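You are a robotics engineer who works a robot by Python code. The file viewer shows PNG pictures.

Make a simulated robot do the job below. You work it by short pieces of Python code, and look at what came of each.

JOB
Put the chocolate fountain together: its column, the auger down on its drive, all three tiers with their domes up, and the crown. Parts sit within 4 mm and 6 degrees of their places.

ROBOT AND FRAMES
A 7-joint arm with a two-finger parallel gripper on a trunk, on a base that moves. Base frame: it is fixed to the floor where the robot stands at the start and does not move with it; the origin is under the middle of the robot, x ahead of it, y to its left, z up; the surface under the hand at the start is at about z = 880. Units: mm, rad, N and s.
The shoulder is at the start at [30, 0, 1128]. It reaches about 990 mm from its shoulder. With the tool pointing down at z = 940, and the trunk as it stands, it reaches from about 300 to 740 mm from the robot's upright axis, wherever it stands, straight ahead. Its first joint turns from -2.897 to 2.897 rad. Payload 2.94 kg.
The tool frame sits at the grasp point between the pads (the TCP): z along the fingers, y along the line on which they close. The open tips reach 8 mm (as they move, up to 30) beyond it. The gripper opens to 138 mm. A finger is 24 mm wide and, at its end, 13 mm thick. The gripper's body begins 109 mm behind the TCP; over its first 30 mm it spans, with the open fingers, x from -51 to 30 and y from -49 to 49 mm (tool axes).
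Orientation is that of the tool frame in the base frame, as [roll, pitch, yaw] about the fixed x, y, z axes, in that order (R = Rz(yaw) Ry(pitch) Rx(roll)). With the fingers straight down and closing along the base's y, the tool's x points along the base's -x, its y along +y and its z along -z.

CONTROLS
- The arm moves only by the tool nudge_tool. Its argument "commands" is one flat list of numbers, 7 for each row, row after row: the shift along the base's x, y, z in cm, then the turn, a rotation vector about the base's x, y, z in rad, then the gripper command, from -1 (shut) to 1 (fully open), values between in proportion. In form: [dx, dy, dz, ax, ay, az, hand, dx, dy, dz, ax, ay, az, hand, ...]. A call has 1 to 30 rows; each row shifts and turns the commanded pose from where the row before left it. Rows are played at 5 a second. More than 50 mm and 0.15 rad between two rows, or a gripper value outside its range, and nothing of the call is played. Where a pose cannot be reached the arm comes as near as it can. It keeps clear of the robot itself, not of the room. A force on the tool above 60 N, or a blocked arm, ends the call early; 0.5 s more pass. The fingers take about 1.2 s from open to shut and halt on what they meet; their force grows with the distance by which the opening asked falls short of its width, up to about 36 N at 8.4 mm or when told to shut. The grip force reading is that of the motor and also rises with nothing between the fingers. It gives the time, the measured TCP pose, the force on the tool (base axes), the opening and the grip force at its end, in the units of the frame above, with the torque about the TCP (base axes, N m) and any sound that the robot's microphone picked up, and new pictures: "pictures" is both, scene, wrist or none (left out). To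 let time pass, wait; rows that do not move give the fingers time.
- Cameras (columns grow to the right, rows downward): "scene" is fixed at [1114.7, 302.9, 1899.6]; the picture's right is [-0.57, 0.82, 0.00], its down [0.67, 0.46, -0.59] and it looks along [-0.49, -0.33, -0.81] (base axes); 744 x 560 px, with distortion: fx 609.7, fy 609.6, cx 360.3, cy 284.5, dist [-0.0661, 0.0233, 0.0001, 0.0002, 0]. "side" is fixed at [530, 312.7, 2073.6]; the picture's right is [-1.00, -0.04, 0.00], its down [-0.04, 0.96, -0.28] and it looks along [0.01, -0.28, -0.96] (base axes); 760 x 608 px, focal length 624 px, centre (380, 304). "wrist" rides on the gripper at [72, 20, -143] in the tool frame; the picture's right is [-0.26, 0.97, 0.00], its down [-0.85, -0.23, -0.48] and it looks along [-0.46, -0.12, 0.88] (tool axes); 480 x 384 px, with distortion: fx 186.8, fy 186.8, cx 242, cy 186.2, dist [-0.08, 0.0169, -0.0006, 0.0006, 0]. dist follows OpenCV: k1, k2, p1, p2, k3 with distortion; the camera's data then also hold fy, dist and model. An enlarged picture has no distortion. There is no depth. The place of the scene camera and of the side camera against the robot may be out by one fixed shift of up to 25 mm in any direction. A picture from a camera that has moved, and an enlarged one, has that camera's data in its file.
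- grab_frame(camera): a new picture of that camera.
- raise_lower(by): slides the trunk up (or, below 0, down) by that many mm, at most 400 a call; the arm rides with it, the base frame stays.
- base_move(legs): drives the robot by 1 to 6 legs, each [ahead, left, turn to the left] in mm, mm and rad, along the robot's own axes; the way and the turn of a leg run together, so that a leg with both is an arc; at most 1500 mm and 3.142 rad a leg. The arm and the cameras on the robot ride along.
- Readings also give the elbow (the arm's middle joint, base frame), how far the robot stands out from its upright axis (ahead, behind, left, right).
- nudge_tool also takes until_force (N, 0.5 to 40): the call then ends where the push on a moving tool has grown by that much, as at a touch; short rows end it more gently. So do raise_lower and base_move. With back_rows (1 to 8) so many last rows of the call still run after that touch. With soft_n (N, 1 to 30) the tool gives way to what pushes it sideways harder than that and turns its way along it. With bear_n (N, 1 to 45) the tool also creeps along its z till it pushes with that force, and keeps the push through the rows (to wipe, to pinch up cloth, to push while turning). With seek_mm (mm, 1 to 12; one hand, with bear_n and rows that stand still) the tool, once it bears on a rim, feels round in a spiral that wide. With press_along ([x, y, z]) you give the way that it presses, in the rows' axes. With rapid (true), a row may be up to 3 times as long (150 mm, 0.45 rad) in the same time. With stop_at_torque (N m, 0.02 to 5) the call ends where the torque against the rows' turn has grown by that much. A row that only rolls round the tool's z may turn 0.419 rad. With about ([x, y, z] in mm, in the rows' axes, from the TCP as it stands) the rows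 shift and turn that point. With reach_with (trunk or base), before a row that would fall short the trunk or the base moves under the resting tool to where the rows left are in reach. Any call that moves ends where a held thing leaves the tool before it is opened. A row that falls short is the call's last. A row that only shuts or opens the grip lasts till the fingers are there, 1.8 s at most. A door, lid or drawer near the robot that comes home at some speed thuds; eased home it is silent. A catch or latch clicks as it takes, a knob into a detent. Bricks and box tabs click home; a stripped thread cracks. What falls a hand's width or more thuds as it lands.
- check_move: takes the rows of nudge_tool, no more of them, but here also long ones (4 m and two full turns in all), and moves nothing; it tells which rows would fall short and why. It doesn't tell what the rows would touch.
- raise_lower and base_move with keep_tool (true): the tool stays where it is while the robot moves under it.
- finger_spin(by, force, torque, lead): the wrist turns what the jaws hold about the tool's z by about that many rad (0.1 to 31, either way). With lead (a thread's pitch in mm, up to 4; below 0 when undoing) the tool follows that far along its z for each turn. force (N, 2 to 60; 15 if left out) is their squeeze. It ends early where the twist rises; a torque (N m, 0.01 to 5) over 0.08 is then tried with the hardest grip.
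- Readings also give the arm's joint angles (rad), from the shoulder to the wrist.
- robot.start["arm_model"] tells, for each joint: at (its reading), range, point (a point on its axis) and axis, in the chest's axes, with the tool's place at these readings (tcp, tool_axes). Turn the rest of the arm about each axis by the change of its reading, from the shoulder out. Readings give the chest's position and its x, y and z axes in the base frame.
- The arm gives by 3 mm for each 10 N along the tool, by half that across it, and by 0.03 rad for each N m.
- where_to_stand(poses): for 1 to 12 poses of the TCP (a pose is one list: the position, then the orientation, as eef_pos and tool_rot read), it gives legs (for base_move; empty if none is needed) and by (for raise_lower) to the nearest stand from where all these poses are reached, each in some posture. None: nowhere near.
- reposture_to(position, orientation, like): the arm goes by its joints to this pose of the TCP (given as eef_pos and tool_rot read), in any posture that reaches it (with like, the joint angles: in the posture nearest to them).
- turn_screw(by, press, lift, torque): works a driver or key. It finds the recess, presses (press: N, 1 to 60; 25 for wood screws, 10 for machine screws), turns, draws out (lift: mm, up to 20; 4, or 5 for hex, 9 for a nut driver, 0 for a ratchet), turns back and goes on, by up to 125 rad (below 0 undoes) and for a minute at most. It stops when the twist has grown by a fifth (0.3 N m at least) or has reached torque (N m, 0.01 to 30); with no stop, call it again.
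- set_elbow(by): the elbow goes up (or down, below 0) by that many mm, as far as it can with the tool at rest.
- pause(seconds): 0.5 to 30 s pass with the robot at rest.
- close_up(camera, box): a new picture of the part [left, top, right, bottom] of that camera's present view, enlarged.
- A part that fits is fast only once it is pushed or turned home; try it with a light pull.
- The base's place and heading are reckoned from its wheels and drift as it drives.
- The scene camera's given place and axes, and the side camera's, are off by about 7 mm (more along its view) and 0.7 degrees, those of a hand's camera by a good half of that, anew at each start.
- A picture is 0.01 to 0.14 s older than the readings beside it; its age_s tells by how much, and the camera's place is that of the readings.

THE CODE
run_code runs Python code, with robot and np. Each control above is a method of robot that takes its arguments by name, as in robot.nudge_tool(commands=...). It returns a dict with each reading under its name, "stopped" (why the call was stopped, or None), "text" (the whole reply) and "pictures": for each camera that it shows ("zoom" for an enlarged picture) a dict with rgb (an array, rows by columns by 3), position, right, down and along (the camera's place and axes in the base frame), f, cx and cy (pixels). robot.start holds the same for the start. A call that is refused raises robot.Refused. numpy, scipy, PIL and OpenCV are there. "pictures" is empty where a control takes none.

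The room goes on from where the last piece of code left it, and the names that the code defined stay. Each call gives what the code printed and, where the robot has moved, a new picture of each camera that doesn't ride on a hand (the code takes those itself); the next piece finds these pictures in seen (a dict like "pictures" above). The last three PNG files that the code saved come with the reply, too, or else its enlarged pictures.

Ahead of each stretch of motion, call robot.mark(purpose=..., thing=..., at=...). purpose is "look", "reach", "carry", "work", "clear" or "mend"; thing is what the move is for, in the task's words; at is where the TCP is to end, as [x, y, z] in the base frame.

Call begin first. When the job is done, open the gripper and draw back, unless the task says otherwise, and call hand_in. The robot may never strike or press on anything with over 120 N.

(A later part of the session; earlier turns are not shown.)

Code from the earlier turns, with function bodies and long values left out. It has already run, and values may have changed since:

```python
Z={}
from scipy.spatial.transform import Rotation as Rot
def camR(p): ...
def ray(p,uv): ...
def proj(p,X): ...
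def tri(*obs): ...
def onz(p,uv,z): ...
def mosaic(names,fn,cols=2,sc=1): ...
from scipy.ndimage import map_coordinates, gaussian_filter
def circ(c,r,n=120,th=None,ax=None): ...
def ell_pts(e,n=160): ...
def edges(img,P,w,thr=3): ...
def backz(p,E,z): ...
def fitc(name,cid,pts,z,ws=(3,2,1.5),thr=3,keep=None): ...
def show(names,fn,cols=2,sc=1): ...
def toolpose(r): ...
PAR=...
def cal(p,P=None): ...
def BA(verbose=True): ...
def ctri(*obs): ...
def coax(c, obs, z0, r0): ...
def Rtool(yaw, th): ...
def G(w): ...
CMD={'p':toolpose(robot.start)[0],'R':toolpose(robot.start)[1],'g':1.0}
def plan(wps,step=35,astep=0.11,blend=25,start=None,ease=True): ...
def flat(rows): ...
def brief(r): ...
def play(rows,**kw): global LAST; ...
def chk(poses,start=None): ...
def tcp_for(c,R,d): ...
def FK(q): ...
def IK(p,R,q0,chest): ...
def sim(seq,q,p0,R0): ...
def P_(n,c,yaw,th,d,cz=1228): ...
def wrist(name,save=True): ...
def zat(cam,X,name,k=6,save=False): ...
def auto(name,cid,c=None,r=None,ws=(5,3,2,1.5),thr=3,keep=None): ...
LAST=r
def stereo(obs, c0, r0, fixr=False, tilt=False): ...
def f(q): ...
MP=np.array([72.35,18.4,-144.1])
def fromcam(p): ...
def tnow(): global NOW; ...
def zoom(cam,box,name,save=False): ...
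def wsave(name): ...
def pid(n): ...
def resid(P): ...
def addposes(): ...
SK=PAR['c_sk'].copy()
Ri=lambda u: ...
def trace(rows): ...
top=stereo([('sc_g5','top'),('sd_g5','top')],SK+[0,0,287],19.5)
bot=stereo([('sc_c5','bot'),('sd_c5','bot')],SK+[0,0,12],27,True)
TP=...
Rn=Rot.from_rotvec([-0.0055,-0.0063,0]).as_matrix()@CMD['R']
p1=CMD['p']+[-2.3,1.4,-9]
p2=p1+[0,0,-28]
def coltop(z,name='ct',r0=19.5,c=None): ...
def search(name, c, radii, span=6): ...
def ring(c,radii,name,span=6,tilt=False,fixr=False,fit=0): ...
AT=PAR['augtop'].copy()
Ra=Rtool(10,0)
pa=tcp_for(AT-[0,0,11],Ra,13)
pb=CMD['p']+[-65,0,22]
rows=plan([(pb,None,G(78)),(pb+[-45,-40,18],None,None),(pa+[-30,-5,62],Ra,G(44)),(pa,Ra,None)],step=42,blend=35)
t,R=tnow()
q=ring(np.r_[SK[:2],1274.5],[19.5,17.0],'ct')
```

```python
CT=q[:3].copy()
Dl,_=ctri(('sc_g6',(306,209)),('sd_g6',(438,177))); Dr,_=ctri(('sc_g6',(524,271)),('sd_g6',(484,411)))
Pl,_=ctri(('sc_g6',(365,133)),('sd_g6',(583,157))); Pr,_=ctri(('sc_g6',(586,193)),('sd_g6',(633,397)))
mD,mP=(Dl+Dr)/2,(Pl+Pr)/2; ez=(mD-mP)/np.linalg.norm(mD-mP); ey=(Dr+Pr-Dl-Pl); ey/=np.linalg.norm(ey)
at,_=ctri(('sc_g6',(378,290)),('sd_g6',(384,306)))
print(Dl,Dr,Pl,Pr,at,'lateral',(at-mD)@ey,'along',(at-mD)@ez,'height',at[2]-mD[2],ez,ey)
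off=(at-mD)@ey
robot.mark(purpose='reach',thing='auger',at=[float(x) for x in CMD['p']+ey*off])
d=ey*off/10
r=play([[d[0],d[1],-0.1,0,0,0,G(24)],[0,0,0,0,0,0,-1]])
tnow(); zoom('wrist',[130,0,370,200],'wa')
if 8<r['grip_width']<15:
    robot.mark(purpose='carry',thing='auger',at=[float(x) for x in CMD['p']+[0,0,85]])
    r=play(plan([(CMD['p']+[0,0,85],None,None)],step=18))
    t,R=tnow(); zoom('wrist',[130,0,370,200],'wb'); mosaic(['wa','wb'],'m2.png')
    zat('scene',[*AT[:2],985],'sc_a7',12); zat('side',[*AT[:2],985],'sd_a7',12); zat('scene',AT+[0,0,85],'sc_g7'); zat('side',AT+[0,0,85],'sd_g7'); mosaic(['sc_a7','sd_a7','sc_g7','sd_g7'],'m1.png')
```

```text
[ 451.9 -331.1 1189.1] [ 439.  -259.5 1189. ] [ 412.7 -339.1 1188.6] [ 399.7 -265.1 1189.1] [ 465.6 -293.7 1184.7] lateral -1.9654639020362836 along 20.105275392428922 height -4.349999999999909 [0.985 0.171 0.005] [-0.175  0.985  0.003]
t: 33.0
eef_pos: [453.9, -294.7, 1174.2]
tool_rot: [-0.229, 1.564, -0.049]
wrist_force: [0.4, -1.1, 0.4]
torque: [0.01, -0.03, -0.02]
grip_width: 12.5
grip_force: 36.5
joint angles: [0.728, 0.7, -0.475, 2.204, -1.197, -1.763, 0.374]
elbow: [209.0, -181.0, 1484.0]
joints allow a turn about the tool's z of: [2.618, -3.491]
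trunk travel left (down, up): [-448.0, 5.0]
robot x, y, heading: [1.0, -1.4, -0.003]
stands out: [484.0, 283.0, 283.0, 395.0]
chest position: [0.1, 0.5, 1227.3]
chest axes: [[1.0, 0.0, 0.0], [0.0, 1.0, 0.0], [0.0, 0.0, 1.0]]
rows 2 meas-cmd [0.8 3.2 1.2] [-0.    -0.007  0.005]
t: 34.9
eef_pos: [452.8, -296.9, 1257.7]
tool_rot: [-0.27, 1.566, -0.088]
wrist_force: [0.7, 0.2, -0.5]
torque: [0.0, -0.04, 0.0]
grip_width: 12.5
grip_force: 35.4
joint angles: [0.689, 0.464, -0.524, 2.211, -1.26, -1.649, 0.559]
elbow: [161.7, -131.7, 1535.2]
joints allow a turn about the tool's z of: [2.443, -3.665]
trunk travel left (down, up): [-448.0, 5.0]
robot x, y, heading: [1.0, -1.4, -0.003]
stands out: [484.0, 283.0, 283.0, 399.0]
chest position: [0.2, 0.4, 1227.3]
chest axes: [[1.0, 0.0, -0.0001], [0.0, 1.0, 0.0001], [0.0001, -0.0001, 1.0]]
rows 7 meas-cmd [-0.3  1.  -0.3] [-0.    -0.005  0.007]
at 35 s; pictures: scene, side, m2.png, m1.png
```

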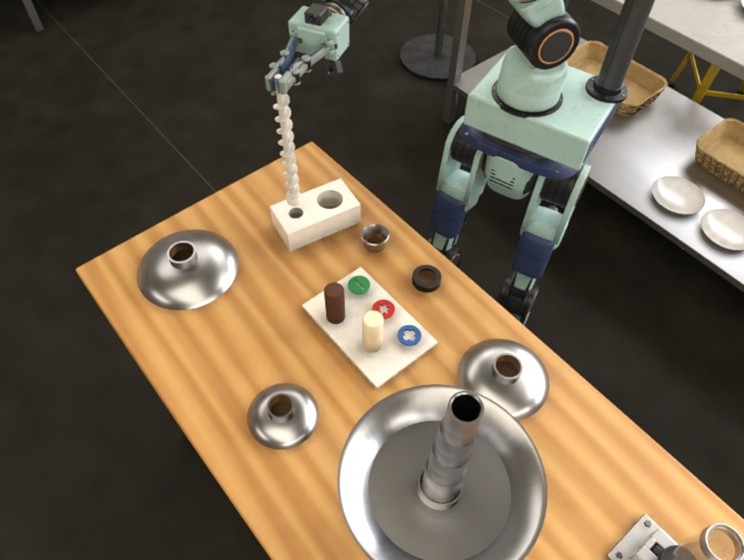

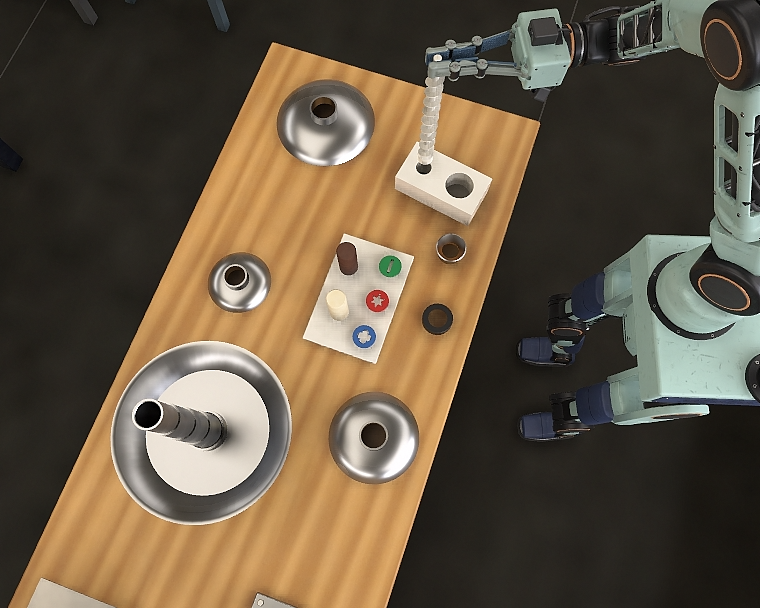

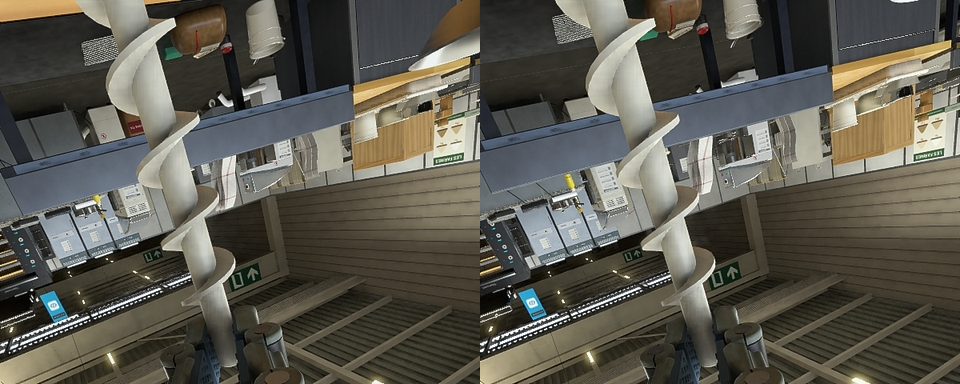

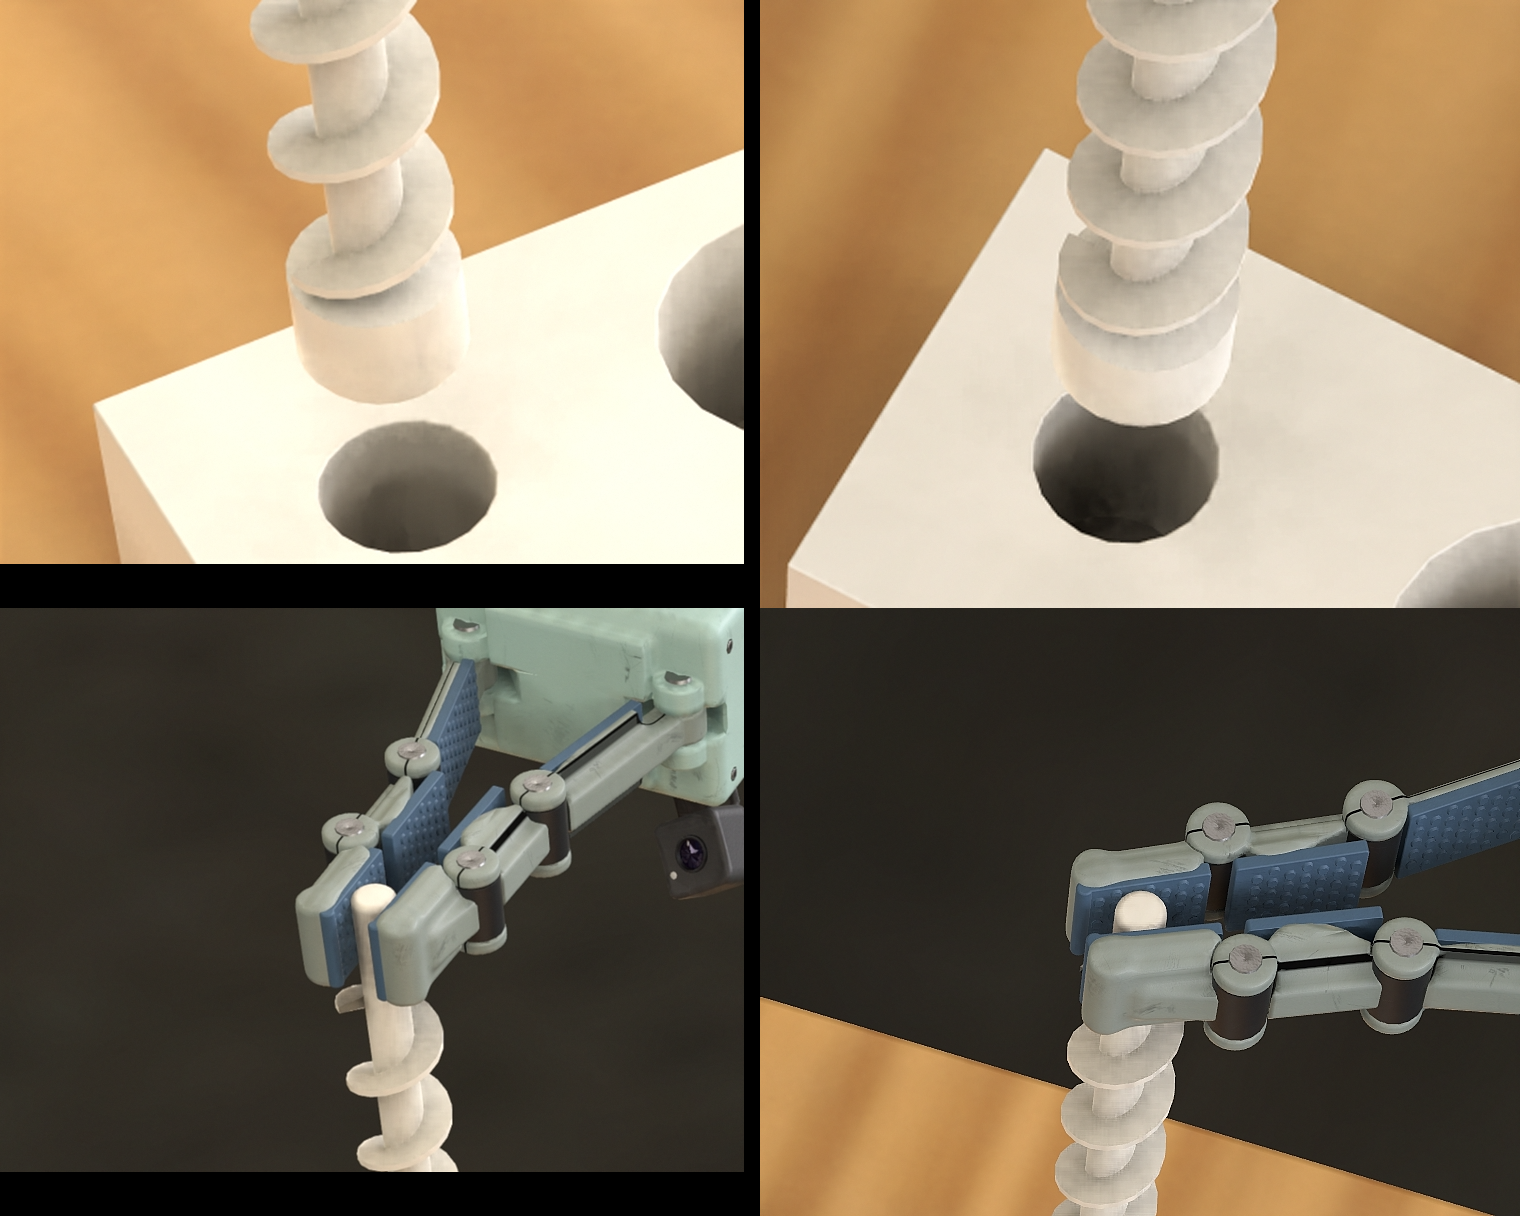

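```python
fitc('sc_a7','bot',[(296,352),(330,390),(385,403),(440,386),(469,340)],968,keep=lambda E:E[:,1]>350,thr=1)
fitc('sd_a7','bot',[(293,365),(325,408),(385,426),(440,407),(470,365)],968,keep=lambda E:E[:,1]>375,thr=1)
ab=stereo([('sc_a7','bot'),('sd_a7','bot')],[*AT[:2],968],14.3)
at,e=ctri(('sc_g7',(374,289)),('sd_g7',(381,304))); print(at,e,at-ab[:3])
for z in (990,992,994,996):
    X=onz(cal('sd_a7'),(309,233),z); d=X-ab[:3]; print(z,np.hypot(*d[:2]),np.degrees(np.arctan2(d[1],d[0])))
X,e=ctri(('sc_g6',(342,384)),('sd_g6',(329,352))); d=X-AT; print('top end',X,e,np.hypot(*d[:2]),np.degrees(np.arctan2(d[1],d[0])))
zat('scene',[*AT[:2],1120],'sc_a8',6); show(['sc_a7','sd_a7','sc_a8'],'m1.png',3,0.8)
for n,pts in [('w5_sk',[(216,78),(250,74)])]:
    X,_=backz(cal(n),np.array(pts,float),1014.5); d=X[1]-X[0]; print(np.linalg.norm(d),np.degrees(np.arctan2(d[1],d[0]))%90)
```

```text
sc_a7 bot [ 455.049 -320.252   14.915] n 54 rms 0.71
sd_a7 bot [ 464.617 -309.864   15.121] n 61 rms 0.29
  stereo bot [ 465.29 -295.13  971.85   14.57]  rms 0.59
[ 465.4 -294.9 1269.3] [0.1, 0.1] [  0.112   0.228 297.451]
990 16.085732054825225 -37.1671275066952
992 15.490784512454868 -33.59220376222619
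994 14.96079768361802 -29.748083989491214
996 14.502894997073643 -25.641680559827215
top end [ 478.7 -300.3 1154.8] [0.9, 0.9] 14.70647196452737 -26.541917723572112
8.139165252290054 71.36355157170412
at 35 s; pictures: m1.png
```

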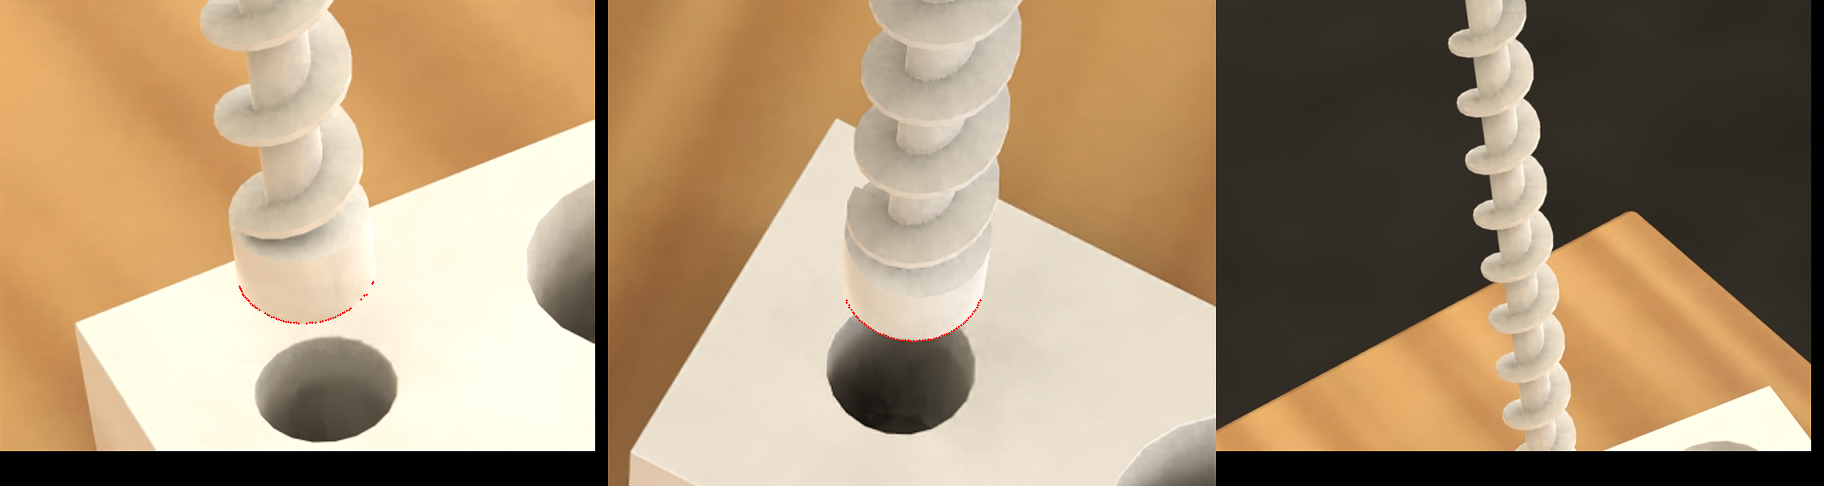

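```python
t,R=toolpose(LAST); abT=R.T@(ab[:3]-t); atT=R.T@(at-t); print(abT,atT)
Re=Rot.from_rotvec([0,0,np.radians(10.2)]).as_matrix()@R
pe=CT+[0,0,12]-Re@abT
dirn=(pe-CMD['p'])*[1,1,0]; dirn/=np.linalg.norm(dirn)
rv=Rot.from_matrix(Re@CMD['R'].T).as_rotvec(); Ri=lambda u:Rot.from_rotvec(rv*u).as_matrix()@CMD['R']
rows=plan([(pe-dirn*110+[0,0,16],Ri(0.85),None),(pe-dirn*15+[0,0,12],Re,None),(pe,Re,None)],step=28,blend=50)
ck=robot.check_move(commands=flat(rows))['text']; print(len(rows),ck,pe)
if ck.startswith('every'):
    robot.mark(purpose='carry',thing='auger',at=[float(x) for x in pe-[0,0,285]])
    r=play(rows)
    t,R=tnow(); zoom('wrist',[130,0,370,200],'wc'); mosaic(['wb','wc'],'m2.png')
    zat('scene',CT+[0,0,20],'sc_a9',8); zat('side',CT+[0,0,20],'sd_a9',8); zat('scene',t+R@atT,'sc_g9'); zat('side',t+R@atT,'sd_g9'); mosaic(['sc_a9','sd_a9','sc_g9','sd_g9'],'m1.png')
```

```text
[285.906  -0.152  11.281] [-11.541  -0.328  12.807]
29 every row is in reach [ 808.794  235.126 1571.511]
t: 41.3
eef_pos: [808.7, 231.6, 1570.3]
tool_rot: [-0.61, 1.564, -0.248]
wrist_force: [-0.6, 0.0, -0.5]
torque: [0.01, -0.02, -0.01]
grip_width: 12.5
grip_force: 35.8
joint angles: [-0.15, 0.468, 0.168, 1.107, -1.597, -0.066, 1.518]
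elbow: [218.4, 32.7, 1532.6]
joints allow a turn about the tool's z of: [5.934, -5.585]
trunk travel left (down, up): [-448.0, 5.0]
robot x, y, heading: [1.0, -1.4, -0.003]
stands out: [841.0, 283.0, 283.0, 283.0]
chest position: [0.1, 0.5, 1227.3]
chest axes: [[1.0, 0.0, 0.0], [0.0, 1.0, 0.0], [0.0, 0.0, 1.0]]
rows 29 meas-cmd [-0.1 -3.5 -1.2] [-0.002 -0.002  0.002]
at 41 s; pictures: scene, side, m2.png, m1.png
```

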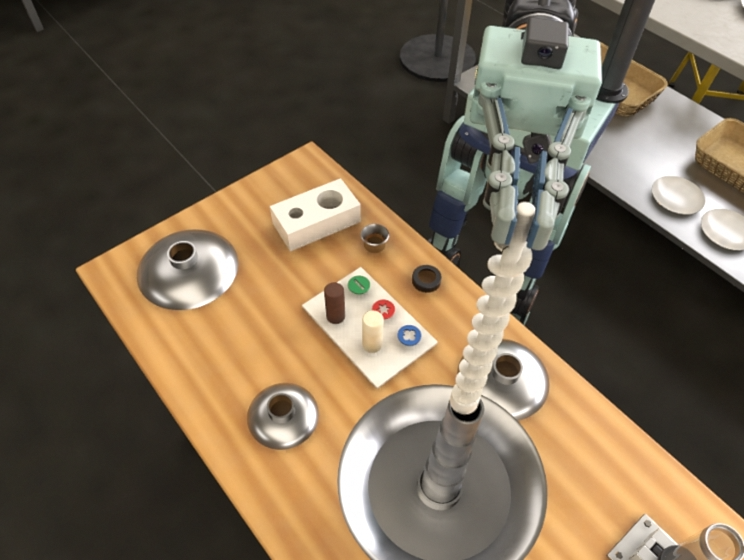

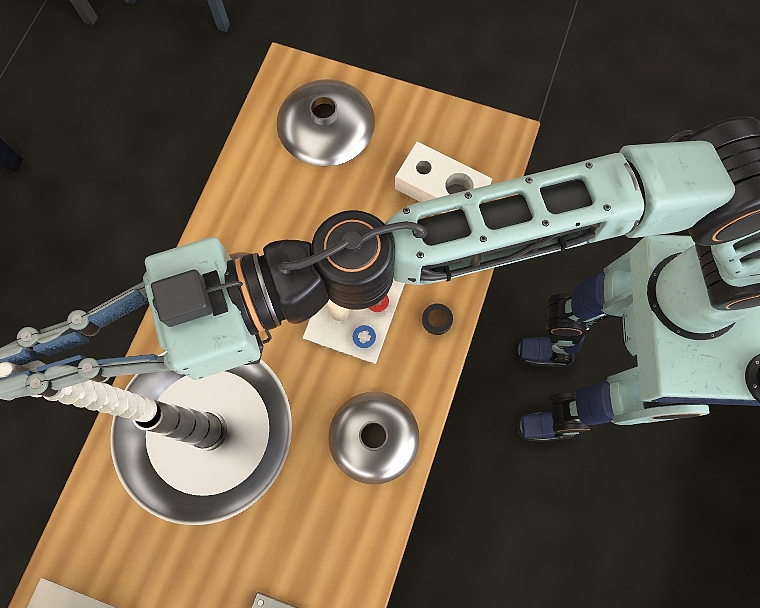

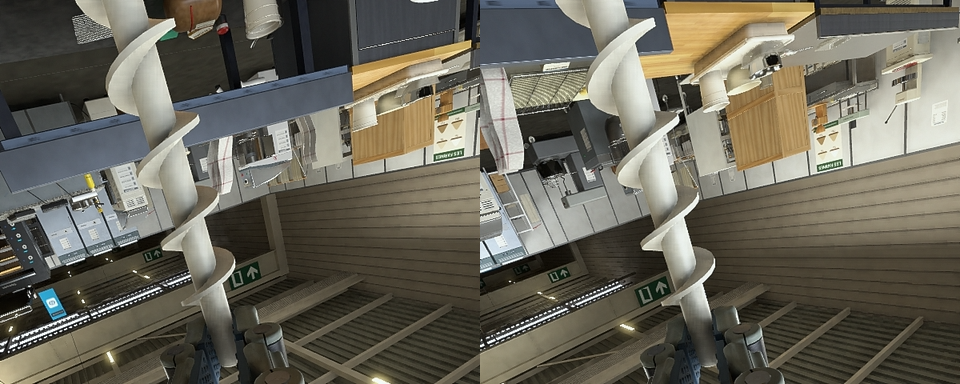

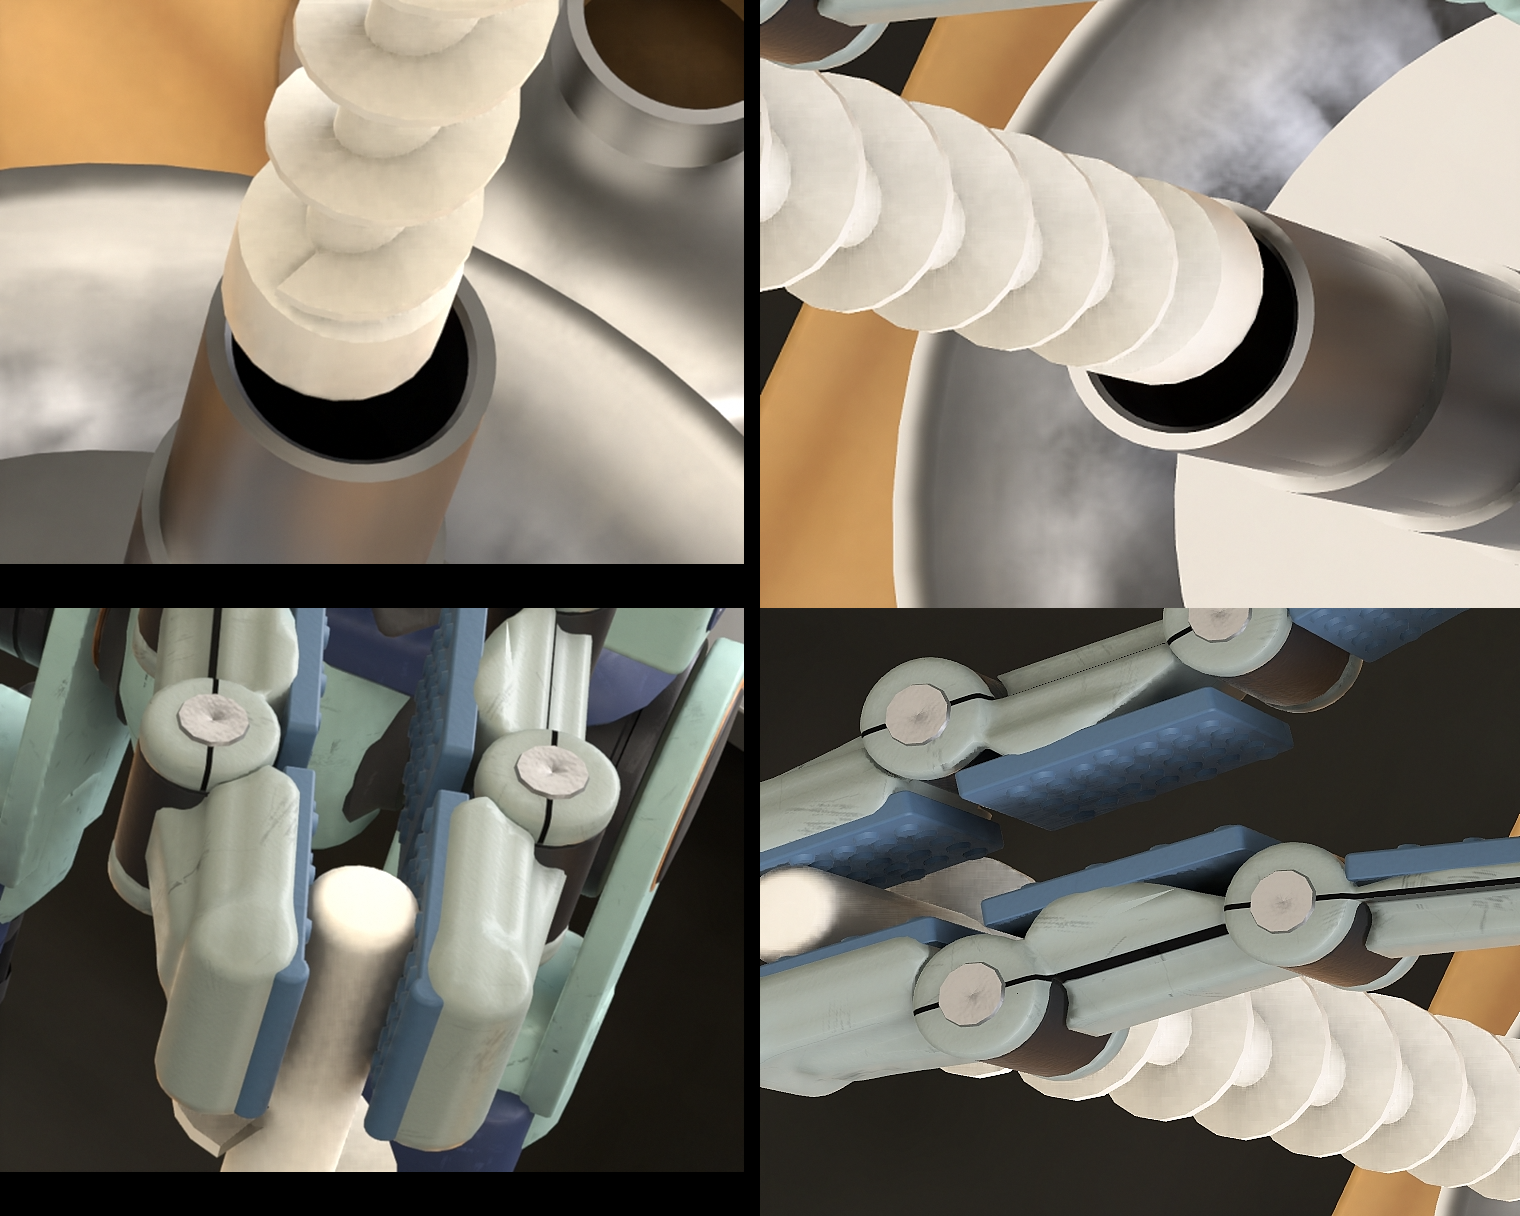

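```python
fitc('sc_a9','bot',[(234,345),(270,384),(335,401),(400,383),(432,352)],1285,keep=lambda E:E[:,1]>345,thr=3)
fitc('sd_a9','bot',[(497,240),(503,290),(475,350),(410,384),(370,380)],1285,keep=lambda E:(E[:,0]+E[:,1]>745),thr=3)
ab=stereo([('sc_a9','bot'),('sd_a9','bot')],CT+[0,0,12],14.5)
at,e=ctri(('sc_g9',(366,298)),('sd_g9',(26,304))); print('bot',ab[:3]-CT,'top',at-CT,e)
X,_=backz(cal('sc_a9'),np.array([(278,285),(317,250)],float),ab[2]+23.5); d=X[0]-X[1]; print(np.degrees(np.arctan2(d[1],d[0])),X-ab[:3])
print('bore',coax(CT,[('sc_ct',[(281,280),(362,206),(458,292),(378,370)]),('sd_ct',[(312,310),(395,230),(467,300),(380,383)])],1272,15.5))
```

```text
sc_a9 bot [811.919 232.595  15.333] n 55 rms 0.30
sd_a9 bot [828.237 235.002  14.992] n 60 rms 0.30
  stereo bot [ 820.84  234.74 1284.4    14.84]  rms 0.44
bot [ 0.074 -4.342 10.739] top [ -1.071  -3.281 307.339] [0.1, 0.1]
-14.819069371776482 [[13.949 -4.134 23.5  ]
 [ 6.845 -2.254 23.5  ]]
bore (array([1272.3,   16. ]), np.float64(0.41))
at 41 s; pictures: none, as the robot has not moved
```

```python
t,R=toolpose(LAST); abT=R.T@(ab[:3]-t); atT=R.T@(at-t)
Rn=Rot.from_rotvec([0.002,0.003,0]).as_matrix()@CMD['R']
r=play(plan([(CMD['p']+[0.8,3.2,-6],Rn,None)],step=6))
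def hub(nm):
    t,R=toolpose(LAST); c=t+R@abT; tnow()
    zat('scene',CT+[0,0,20],'sc_'+nm,8); zat('side',CT+[0,0,20],'sd_'+nm,8)
    for n,dv in(('sc_'+nm,(-0.15,1)),('sd_'+nm,(0.9,0.45))):
        u=proj(cal(n),c)[0]; auto(n,'bot',c,14.8,ws=(9,4,2),thr=15,keep=lambda E:(E-u)@np.array(dv)>35)
    q=stereo([('sc_'+nm,'bot'),('sd_'+nm,'bot')],c,14.82,True); show(['sc_'+nm,'sd_'+nm],'m1.png'); print('hub',q[:3]-CT,'pred',c-CT); return q[:3]
h=hub('a10')
if np.hypot(*(h-CT)[:2])<1.3:
    zt=CMD['p'][2]-(h[2]-1026)
    r=play(plan([(CMD['p']+[*(CT-h)[:2]*0.5,-25],None,None)],step=5,ease=False),until_force=6)
    if not r['stopped']:
        r=play(plan([(np.r_[pe[:2]+[0.5,1.5],zt],None,None)],step=18))
        t,R=toolpose(LAST); print('hub',t+R@abT-SK,'top',t+R@atT-CT)
```

```text
t: 42.1
eef_pos: [810.4, 236.1, 1566.6]
tool_rot: [1.057, 1.565, 1.424]
wrist_force: [-0.1, 0.0, -0.8]
torque: [0.0, 0.03, 0.02]
grip_width: 12.5
grip_force: 35.9
joint angles: [-0.145, 0.475, 0.187, 1.108, -1.539, -0.054, 1.459]
elbow: [222.0, 30.7, 1534.3]
joints allow a turn about the tool's z of: [5.934, -5.585]
trunk travel left (down, up): [-448.0, 5.0]
robot x, y, heading: [1.0, -1.4, -0.003]
stands out: [842.0, 283.0, 283.0, 283.0]
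chest position: [0.1, 0.5, 1227.3]
chest axes: [[1.0, 0.0, -0.0001], [0.0, 1.0, 0.0], [0.0001, 0.0, 1.0]]
rows 3 meas-cmd [ 0.8 -2.2  1.1] [0.003 0.001 0.007]
sc_a10 bot [811.81  238.829  15.285] n 62 rms 0.33
sd_a10 bot [827.805 241.032  15.032] n 62 rms 0.29
  stereo bot [ 820.6   240.7  1279.69   14.82]  rms 0.45
hub [-0.167  1.615  6.026] pred [0.114 2.326 7.006]
at 42 s; pictures: scene, side, m1.png
```

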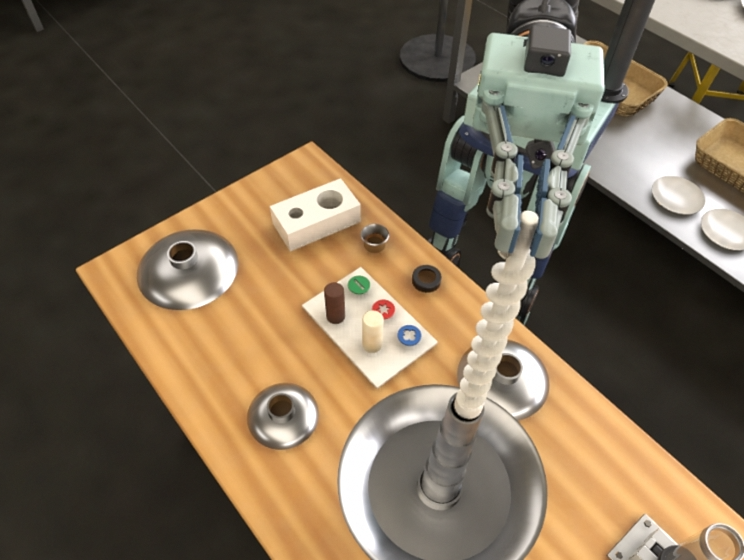

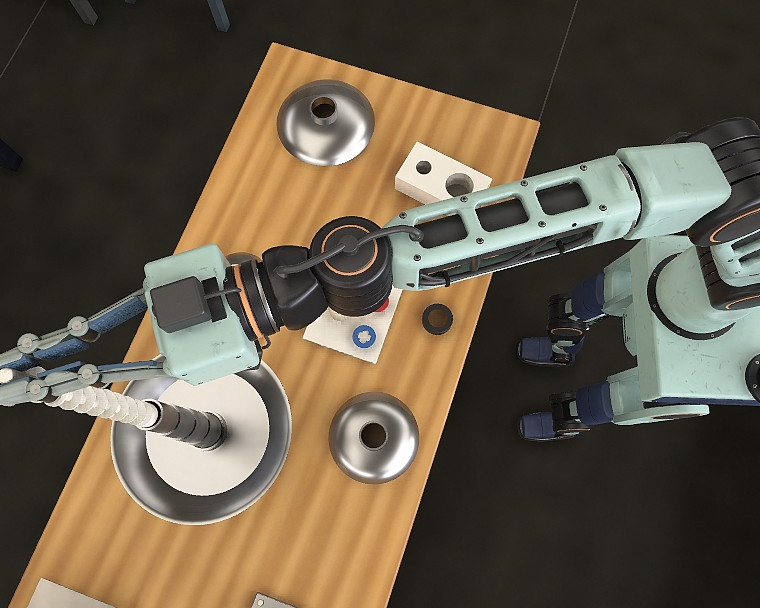

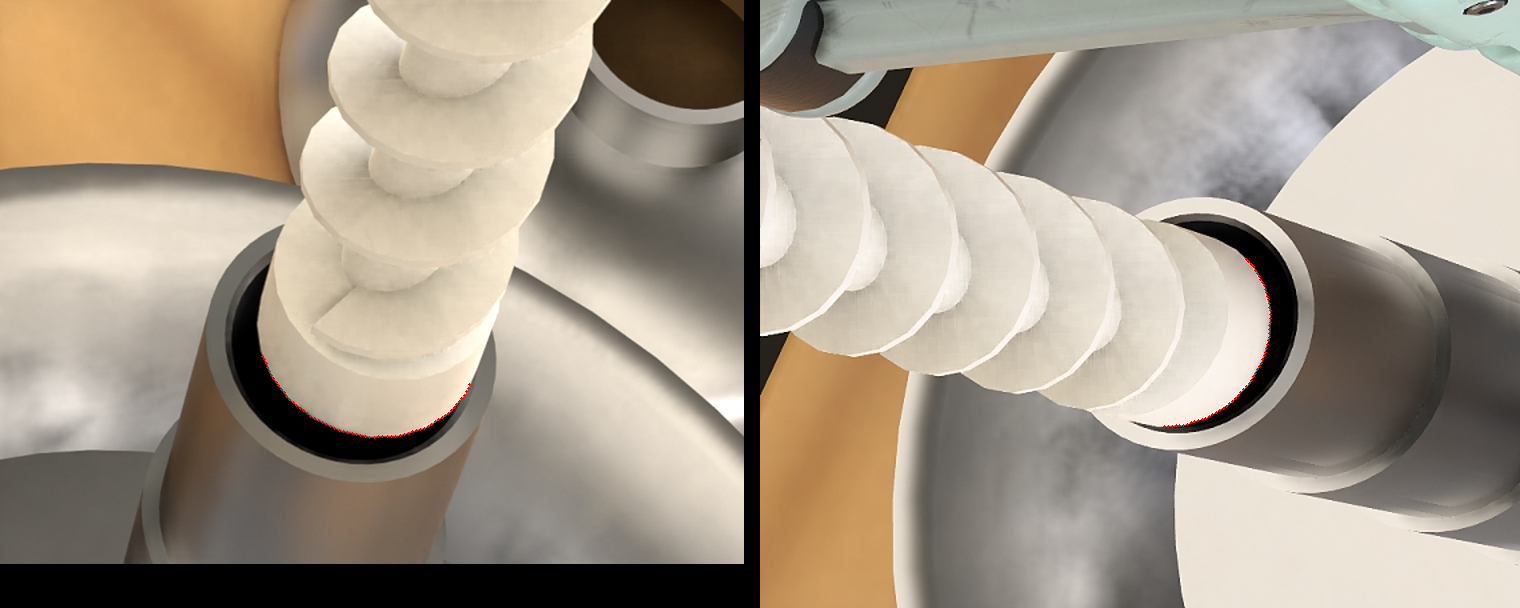

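```python
p0=CMD['p'].copy(); pend=np.r_[pe[:2]+[0.3,0.3],p0[2]-281]
rows=plan([(p0+[0,-2,-4],None,None)],step=4,ease=False)+plan([(np.r_[pend[:2],p0[2]-60],None,None),(pend+[0,0,28],None,None)],step=15,ease=False,start=dict(CMD,p=p0+[0,-2,-4]))+[[0,0,-0.28,0,0,0,-1]]*10
robot.mark(purpose='carry',thing='auger',at=[float(x) for x in pend])
r=play(rows,until_force=5)
t,R=toolpose(LAST); print('hub',t+R@abT-SK,'top',t+R@atT-CT); tnow()
zat('scene',t+R@atT,'sc_g11'); zat('side',t+R@atT,'sd_g11'); mosaic(['sc_g11','sd_g11'],'m1.png'); zoom('wrist',[130,0,370,200],'wd'); mosaic(['wc','wd'],'m2.png')
```

```text
t: 54.7
eef_pos: [808.4, 234.1, 1288.2]
tool_rot: [0.501, 1.563, 0.865]
wrist_force: [0.4, 1.3, 2.0]
torque: [0.0, -0.02, 0.01]
grip_width: 12.5
grip_force: 36.1
joint angles: [-0.618, 0.747, -0.525, 1.593, -0.202, -0.764, 0.503]
elbow: [256.0, 139.1, 1471.1]
joints allow a turn about the tool's z of: [5.585, -5.411]
trunk travel left (down, up): [-448.0, 5.0]
robot x, y, heading: [1.0, -1.4, -0.003]
stands out: [841.0, 283.0, 283.0, 283.0]
chest position: [-0.3, 0.4, 1227.4]
chest axes: [[1.0, 0.0, 0.0004], [0.0, 1.0, 0.0001], [-0.0004, -0.0001, 1.0]]
rows 29 meas-cmd [-0.7 -1.3  3.7] [ 0.004 -0.003  0.004]
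hub [ -0.752   0.206 -16.645] top [-1.363 -0.84  25.254]
at 55 s; pictures: scene, side, m1.png, m2.png
```

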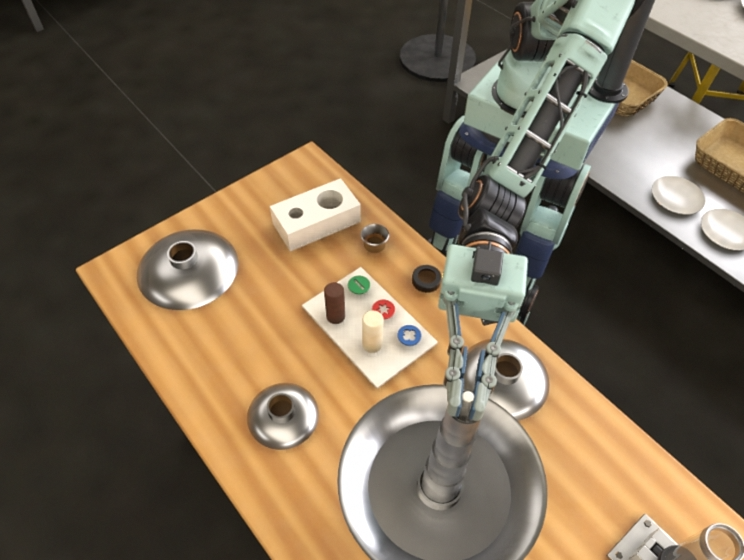

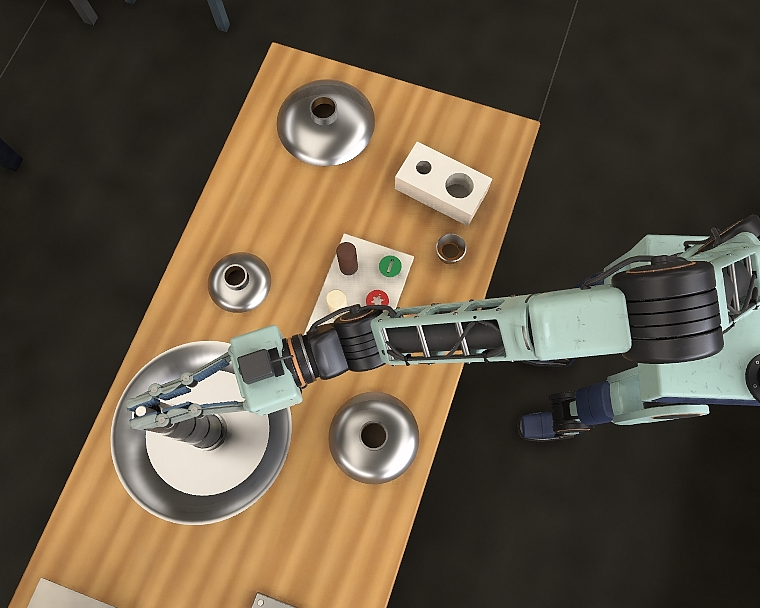

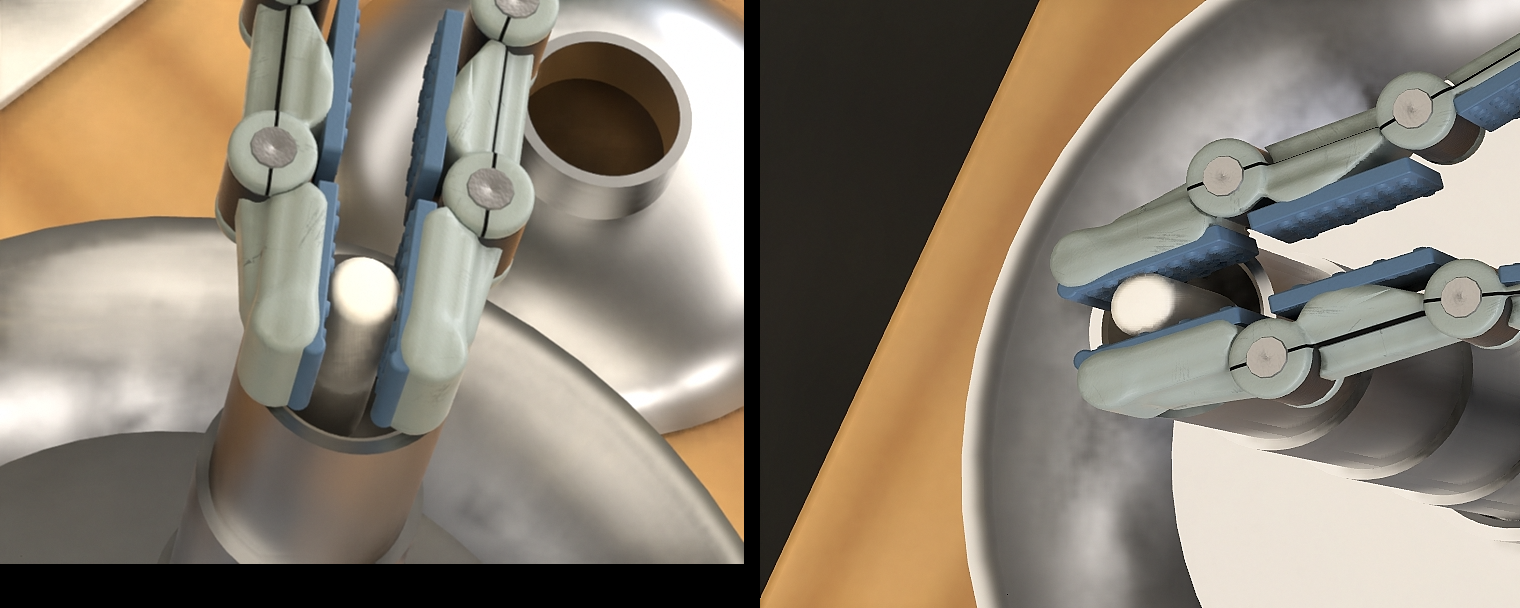

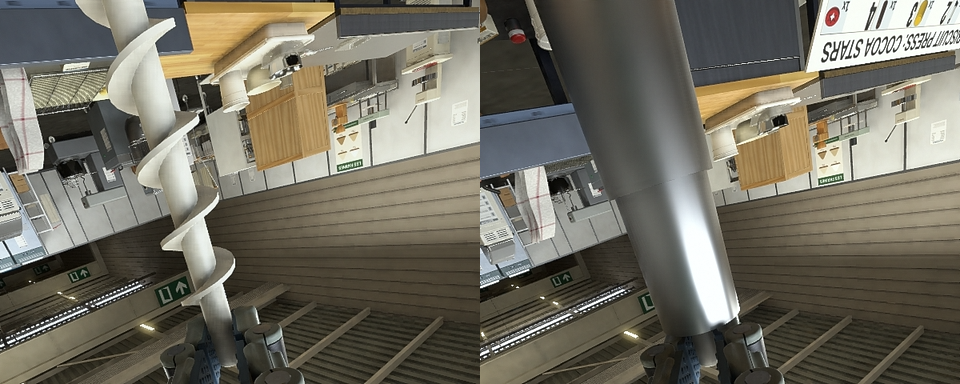

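```python
print('auger top',ctri(('sc_g11',(365,286)),('sd_g11',(381,304))))
def tier_tcp(c,R,depth=20.5,back=10):
    h=R[:,2]*[1,1,0]; h/=np.linalg.norm(h)
    corner=np.array(c)+h*back-[0,0,depth]
    return corner-R@np.array([12,0,29.])
R1=Rtool(8,30); p1=tier_tcp(PAR['c_t1'],R1); print(p1,'cam',p1+R1@MP)
pb=CMD['p']+[0,0,4]-CMD['R'][:,2]*55+[0,0,14]
robot.mark(purpose='clear',thing='auger',at=[float(x) for x in pb])
r=play([[0,0,0.2,0,0,0,G(22)],[0,0,0.3,0,0,0,G(40)],[0,0,0.1,0,0,0,G(44)]])
rows=plan([(pb,None,G(60)),(pb+[-35,-70,-10],Rtool(18,4),G(84)),(p1+[-25,8,85],R1,G(84)),(p1+[0,0,2],R1,None)],step=44,blend=35)
ck=robot.check_move(commands=flat(rows))['text']; print(len(rows),ck)
robot.mark(purpose='reach',thing='large tier',at=[float(x) for x in p1])
r=play(rows)
t,R=tnow(); print('collar in tool',R.T@(PAR['c_t1']-t))
q=ring(CT,[19.5,17.0],'ct')
zat('scene',PAR['c_t1']+[-15,0,10],'sc_g12'); zat('side',PAR['c_t1']+[-15,0,10],'sd_g12'); mosaic(['sc_g12','sd_g12'],'m1.png'); zoom('wrist',[160,110,330,230],'w12'); mosaic(['w12'],'m2.png',1,2)
```

```text
auger top (array([ 820.2,  237.6, 1298.6]), [0.1, 0.1])
[ 664.821 -425.119  939.517] cam [ 502.857 -429.3    948.91 ]
t: 55.5
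eef_pos: [809.6, 233.7, 1290.3]
tool_rot: [0.689, 1.565, 1.056]
wrist_force: [0.2, -1.1, 0.7]
torque: [0.02, 0.02, 0.03]
grip_width: 43.5
grip_force: 0.0
joint angles: [-0.618, 0.74, -0.525, 1.588, -0.208, -0.752, 0.504]
elbow: [258.8, 139.4, 1474.6]
joints allow a turn about the tool's z of: [5.585, -5.411]
trunk travel left (down, up): [-448.0, 5.0]
robot x, y, heading: [1.0, -1.4, -0.003]
stands out: [850.0, 283.0, 283.0, 283.0]
chest position: [0.2, 0.5, 1227.3]
chest axes: [[1.0, 0.0, -0.0001], [0.0, 1.0, 0.0], [0.0001, 0.0, 1.0]]
rows 3 meas-cmd [ 0.5 -1.7 -0.2] [ 0.003 -0.001  0.007]
22 every row is in reach
t: 60.4
eef_pos: [667.6, -426.7, 944.2]
tool_rot: [3.133, 1.05, -3.002]
wrist_force: [-0.6, -0.5, -0.1]
torque: [-0.03, 0.05, 0.0]
grip_width: 84.3
grip_force: 0.1
joint angles: [0.492, 1.354, -0.681, 1.166, -1.051, -1.182, 1.018]
elbow: [334.1, -189.7, 1279.4]
joints allow a turn about the tool's z of: [2.094, -4.538]
trunk travel left (down, up): [-448.0, 5.0]
robot x, y, heading: [1.0, -1.4, -0.003]
stands out: [704.0, 283.0, 283.0, 512.0]
chest position: [-0.4, -0.3, 1226.8]
chest axes: [[1.0, 0.0, 0.0001], [0.0, 1.0, -0.0001], [-0.0001, 0.0001, 1.0]]
rows 22 meas-cmd [ 2.8 -1.6  2.7] [ 0.005 -0.002  0.007]
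collar in tool [ 6.671  0.245 10.635]
sc_ct x [811.477 237.019  20.212] n 142 rms 0.20
sd_ct x [828.387 239.174  19.858] n 160 rms 0.20
  stereo x [ 820.81  239.08 1273.72   19.47]  rms 0.28
  rel socket [ -0.04  -0.14 254.76]
at 60 s; pictures: scene, side, m_ct.png, m1.png, m2.png
```

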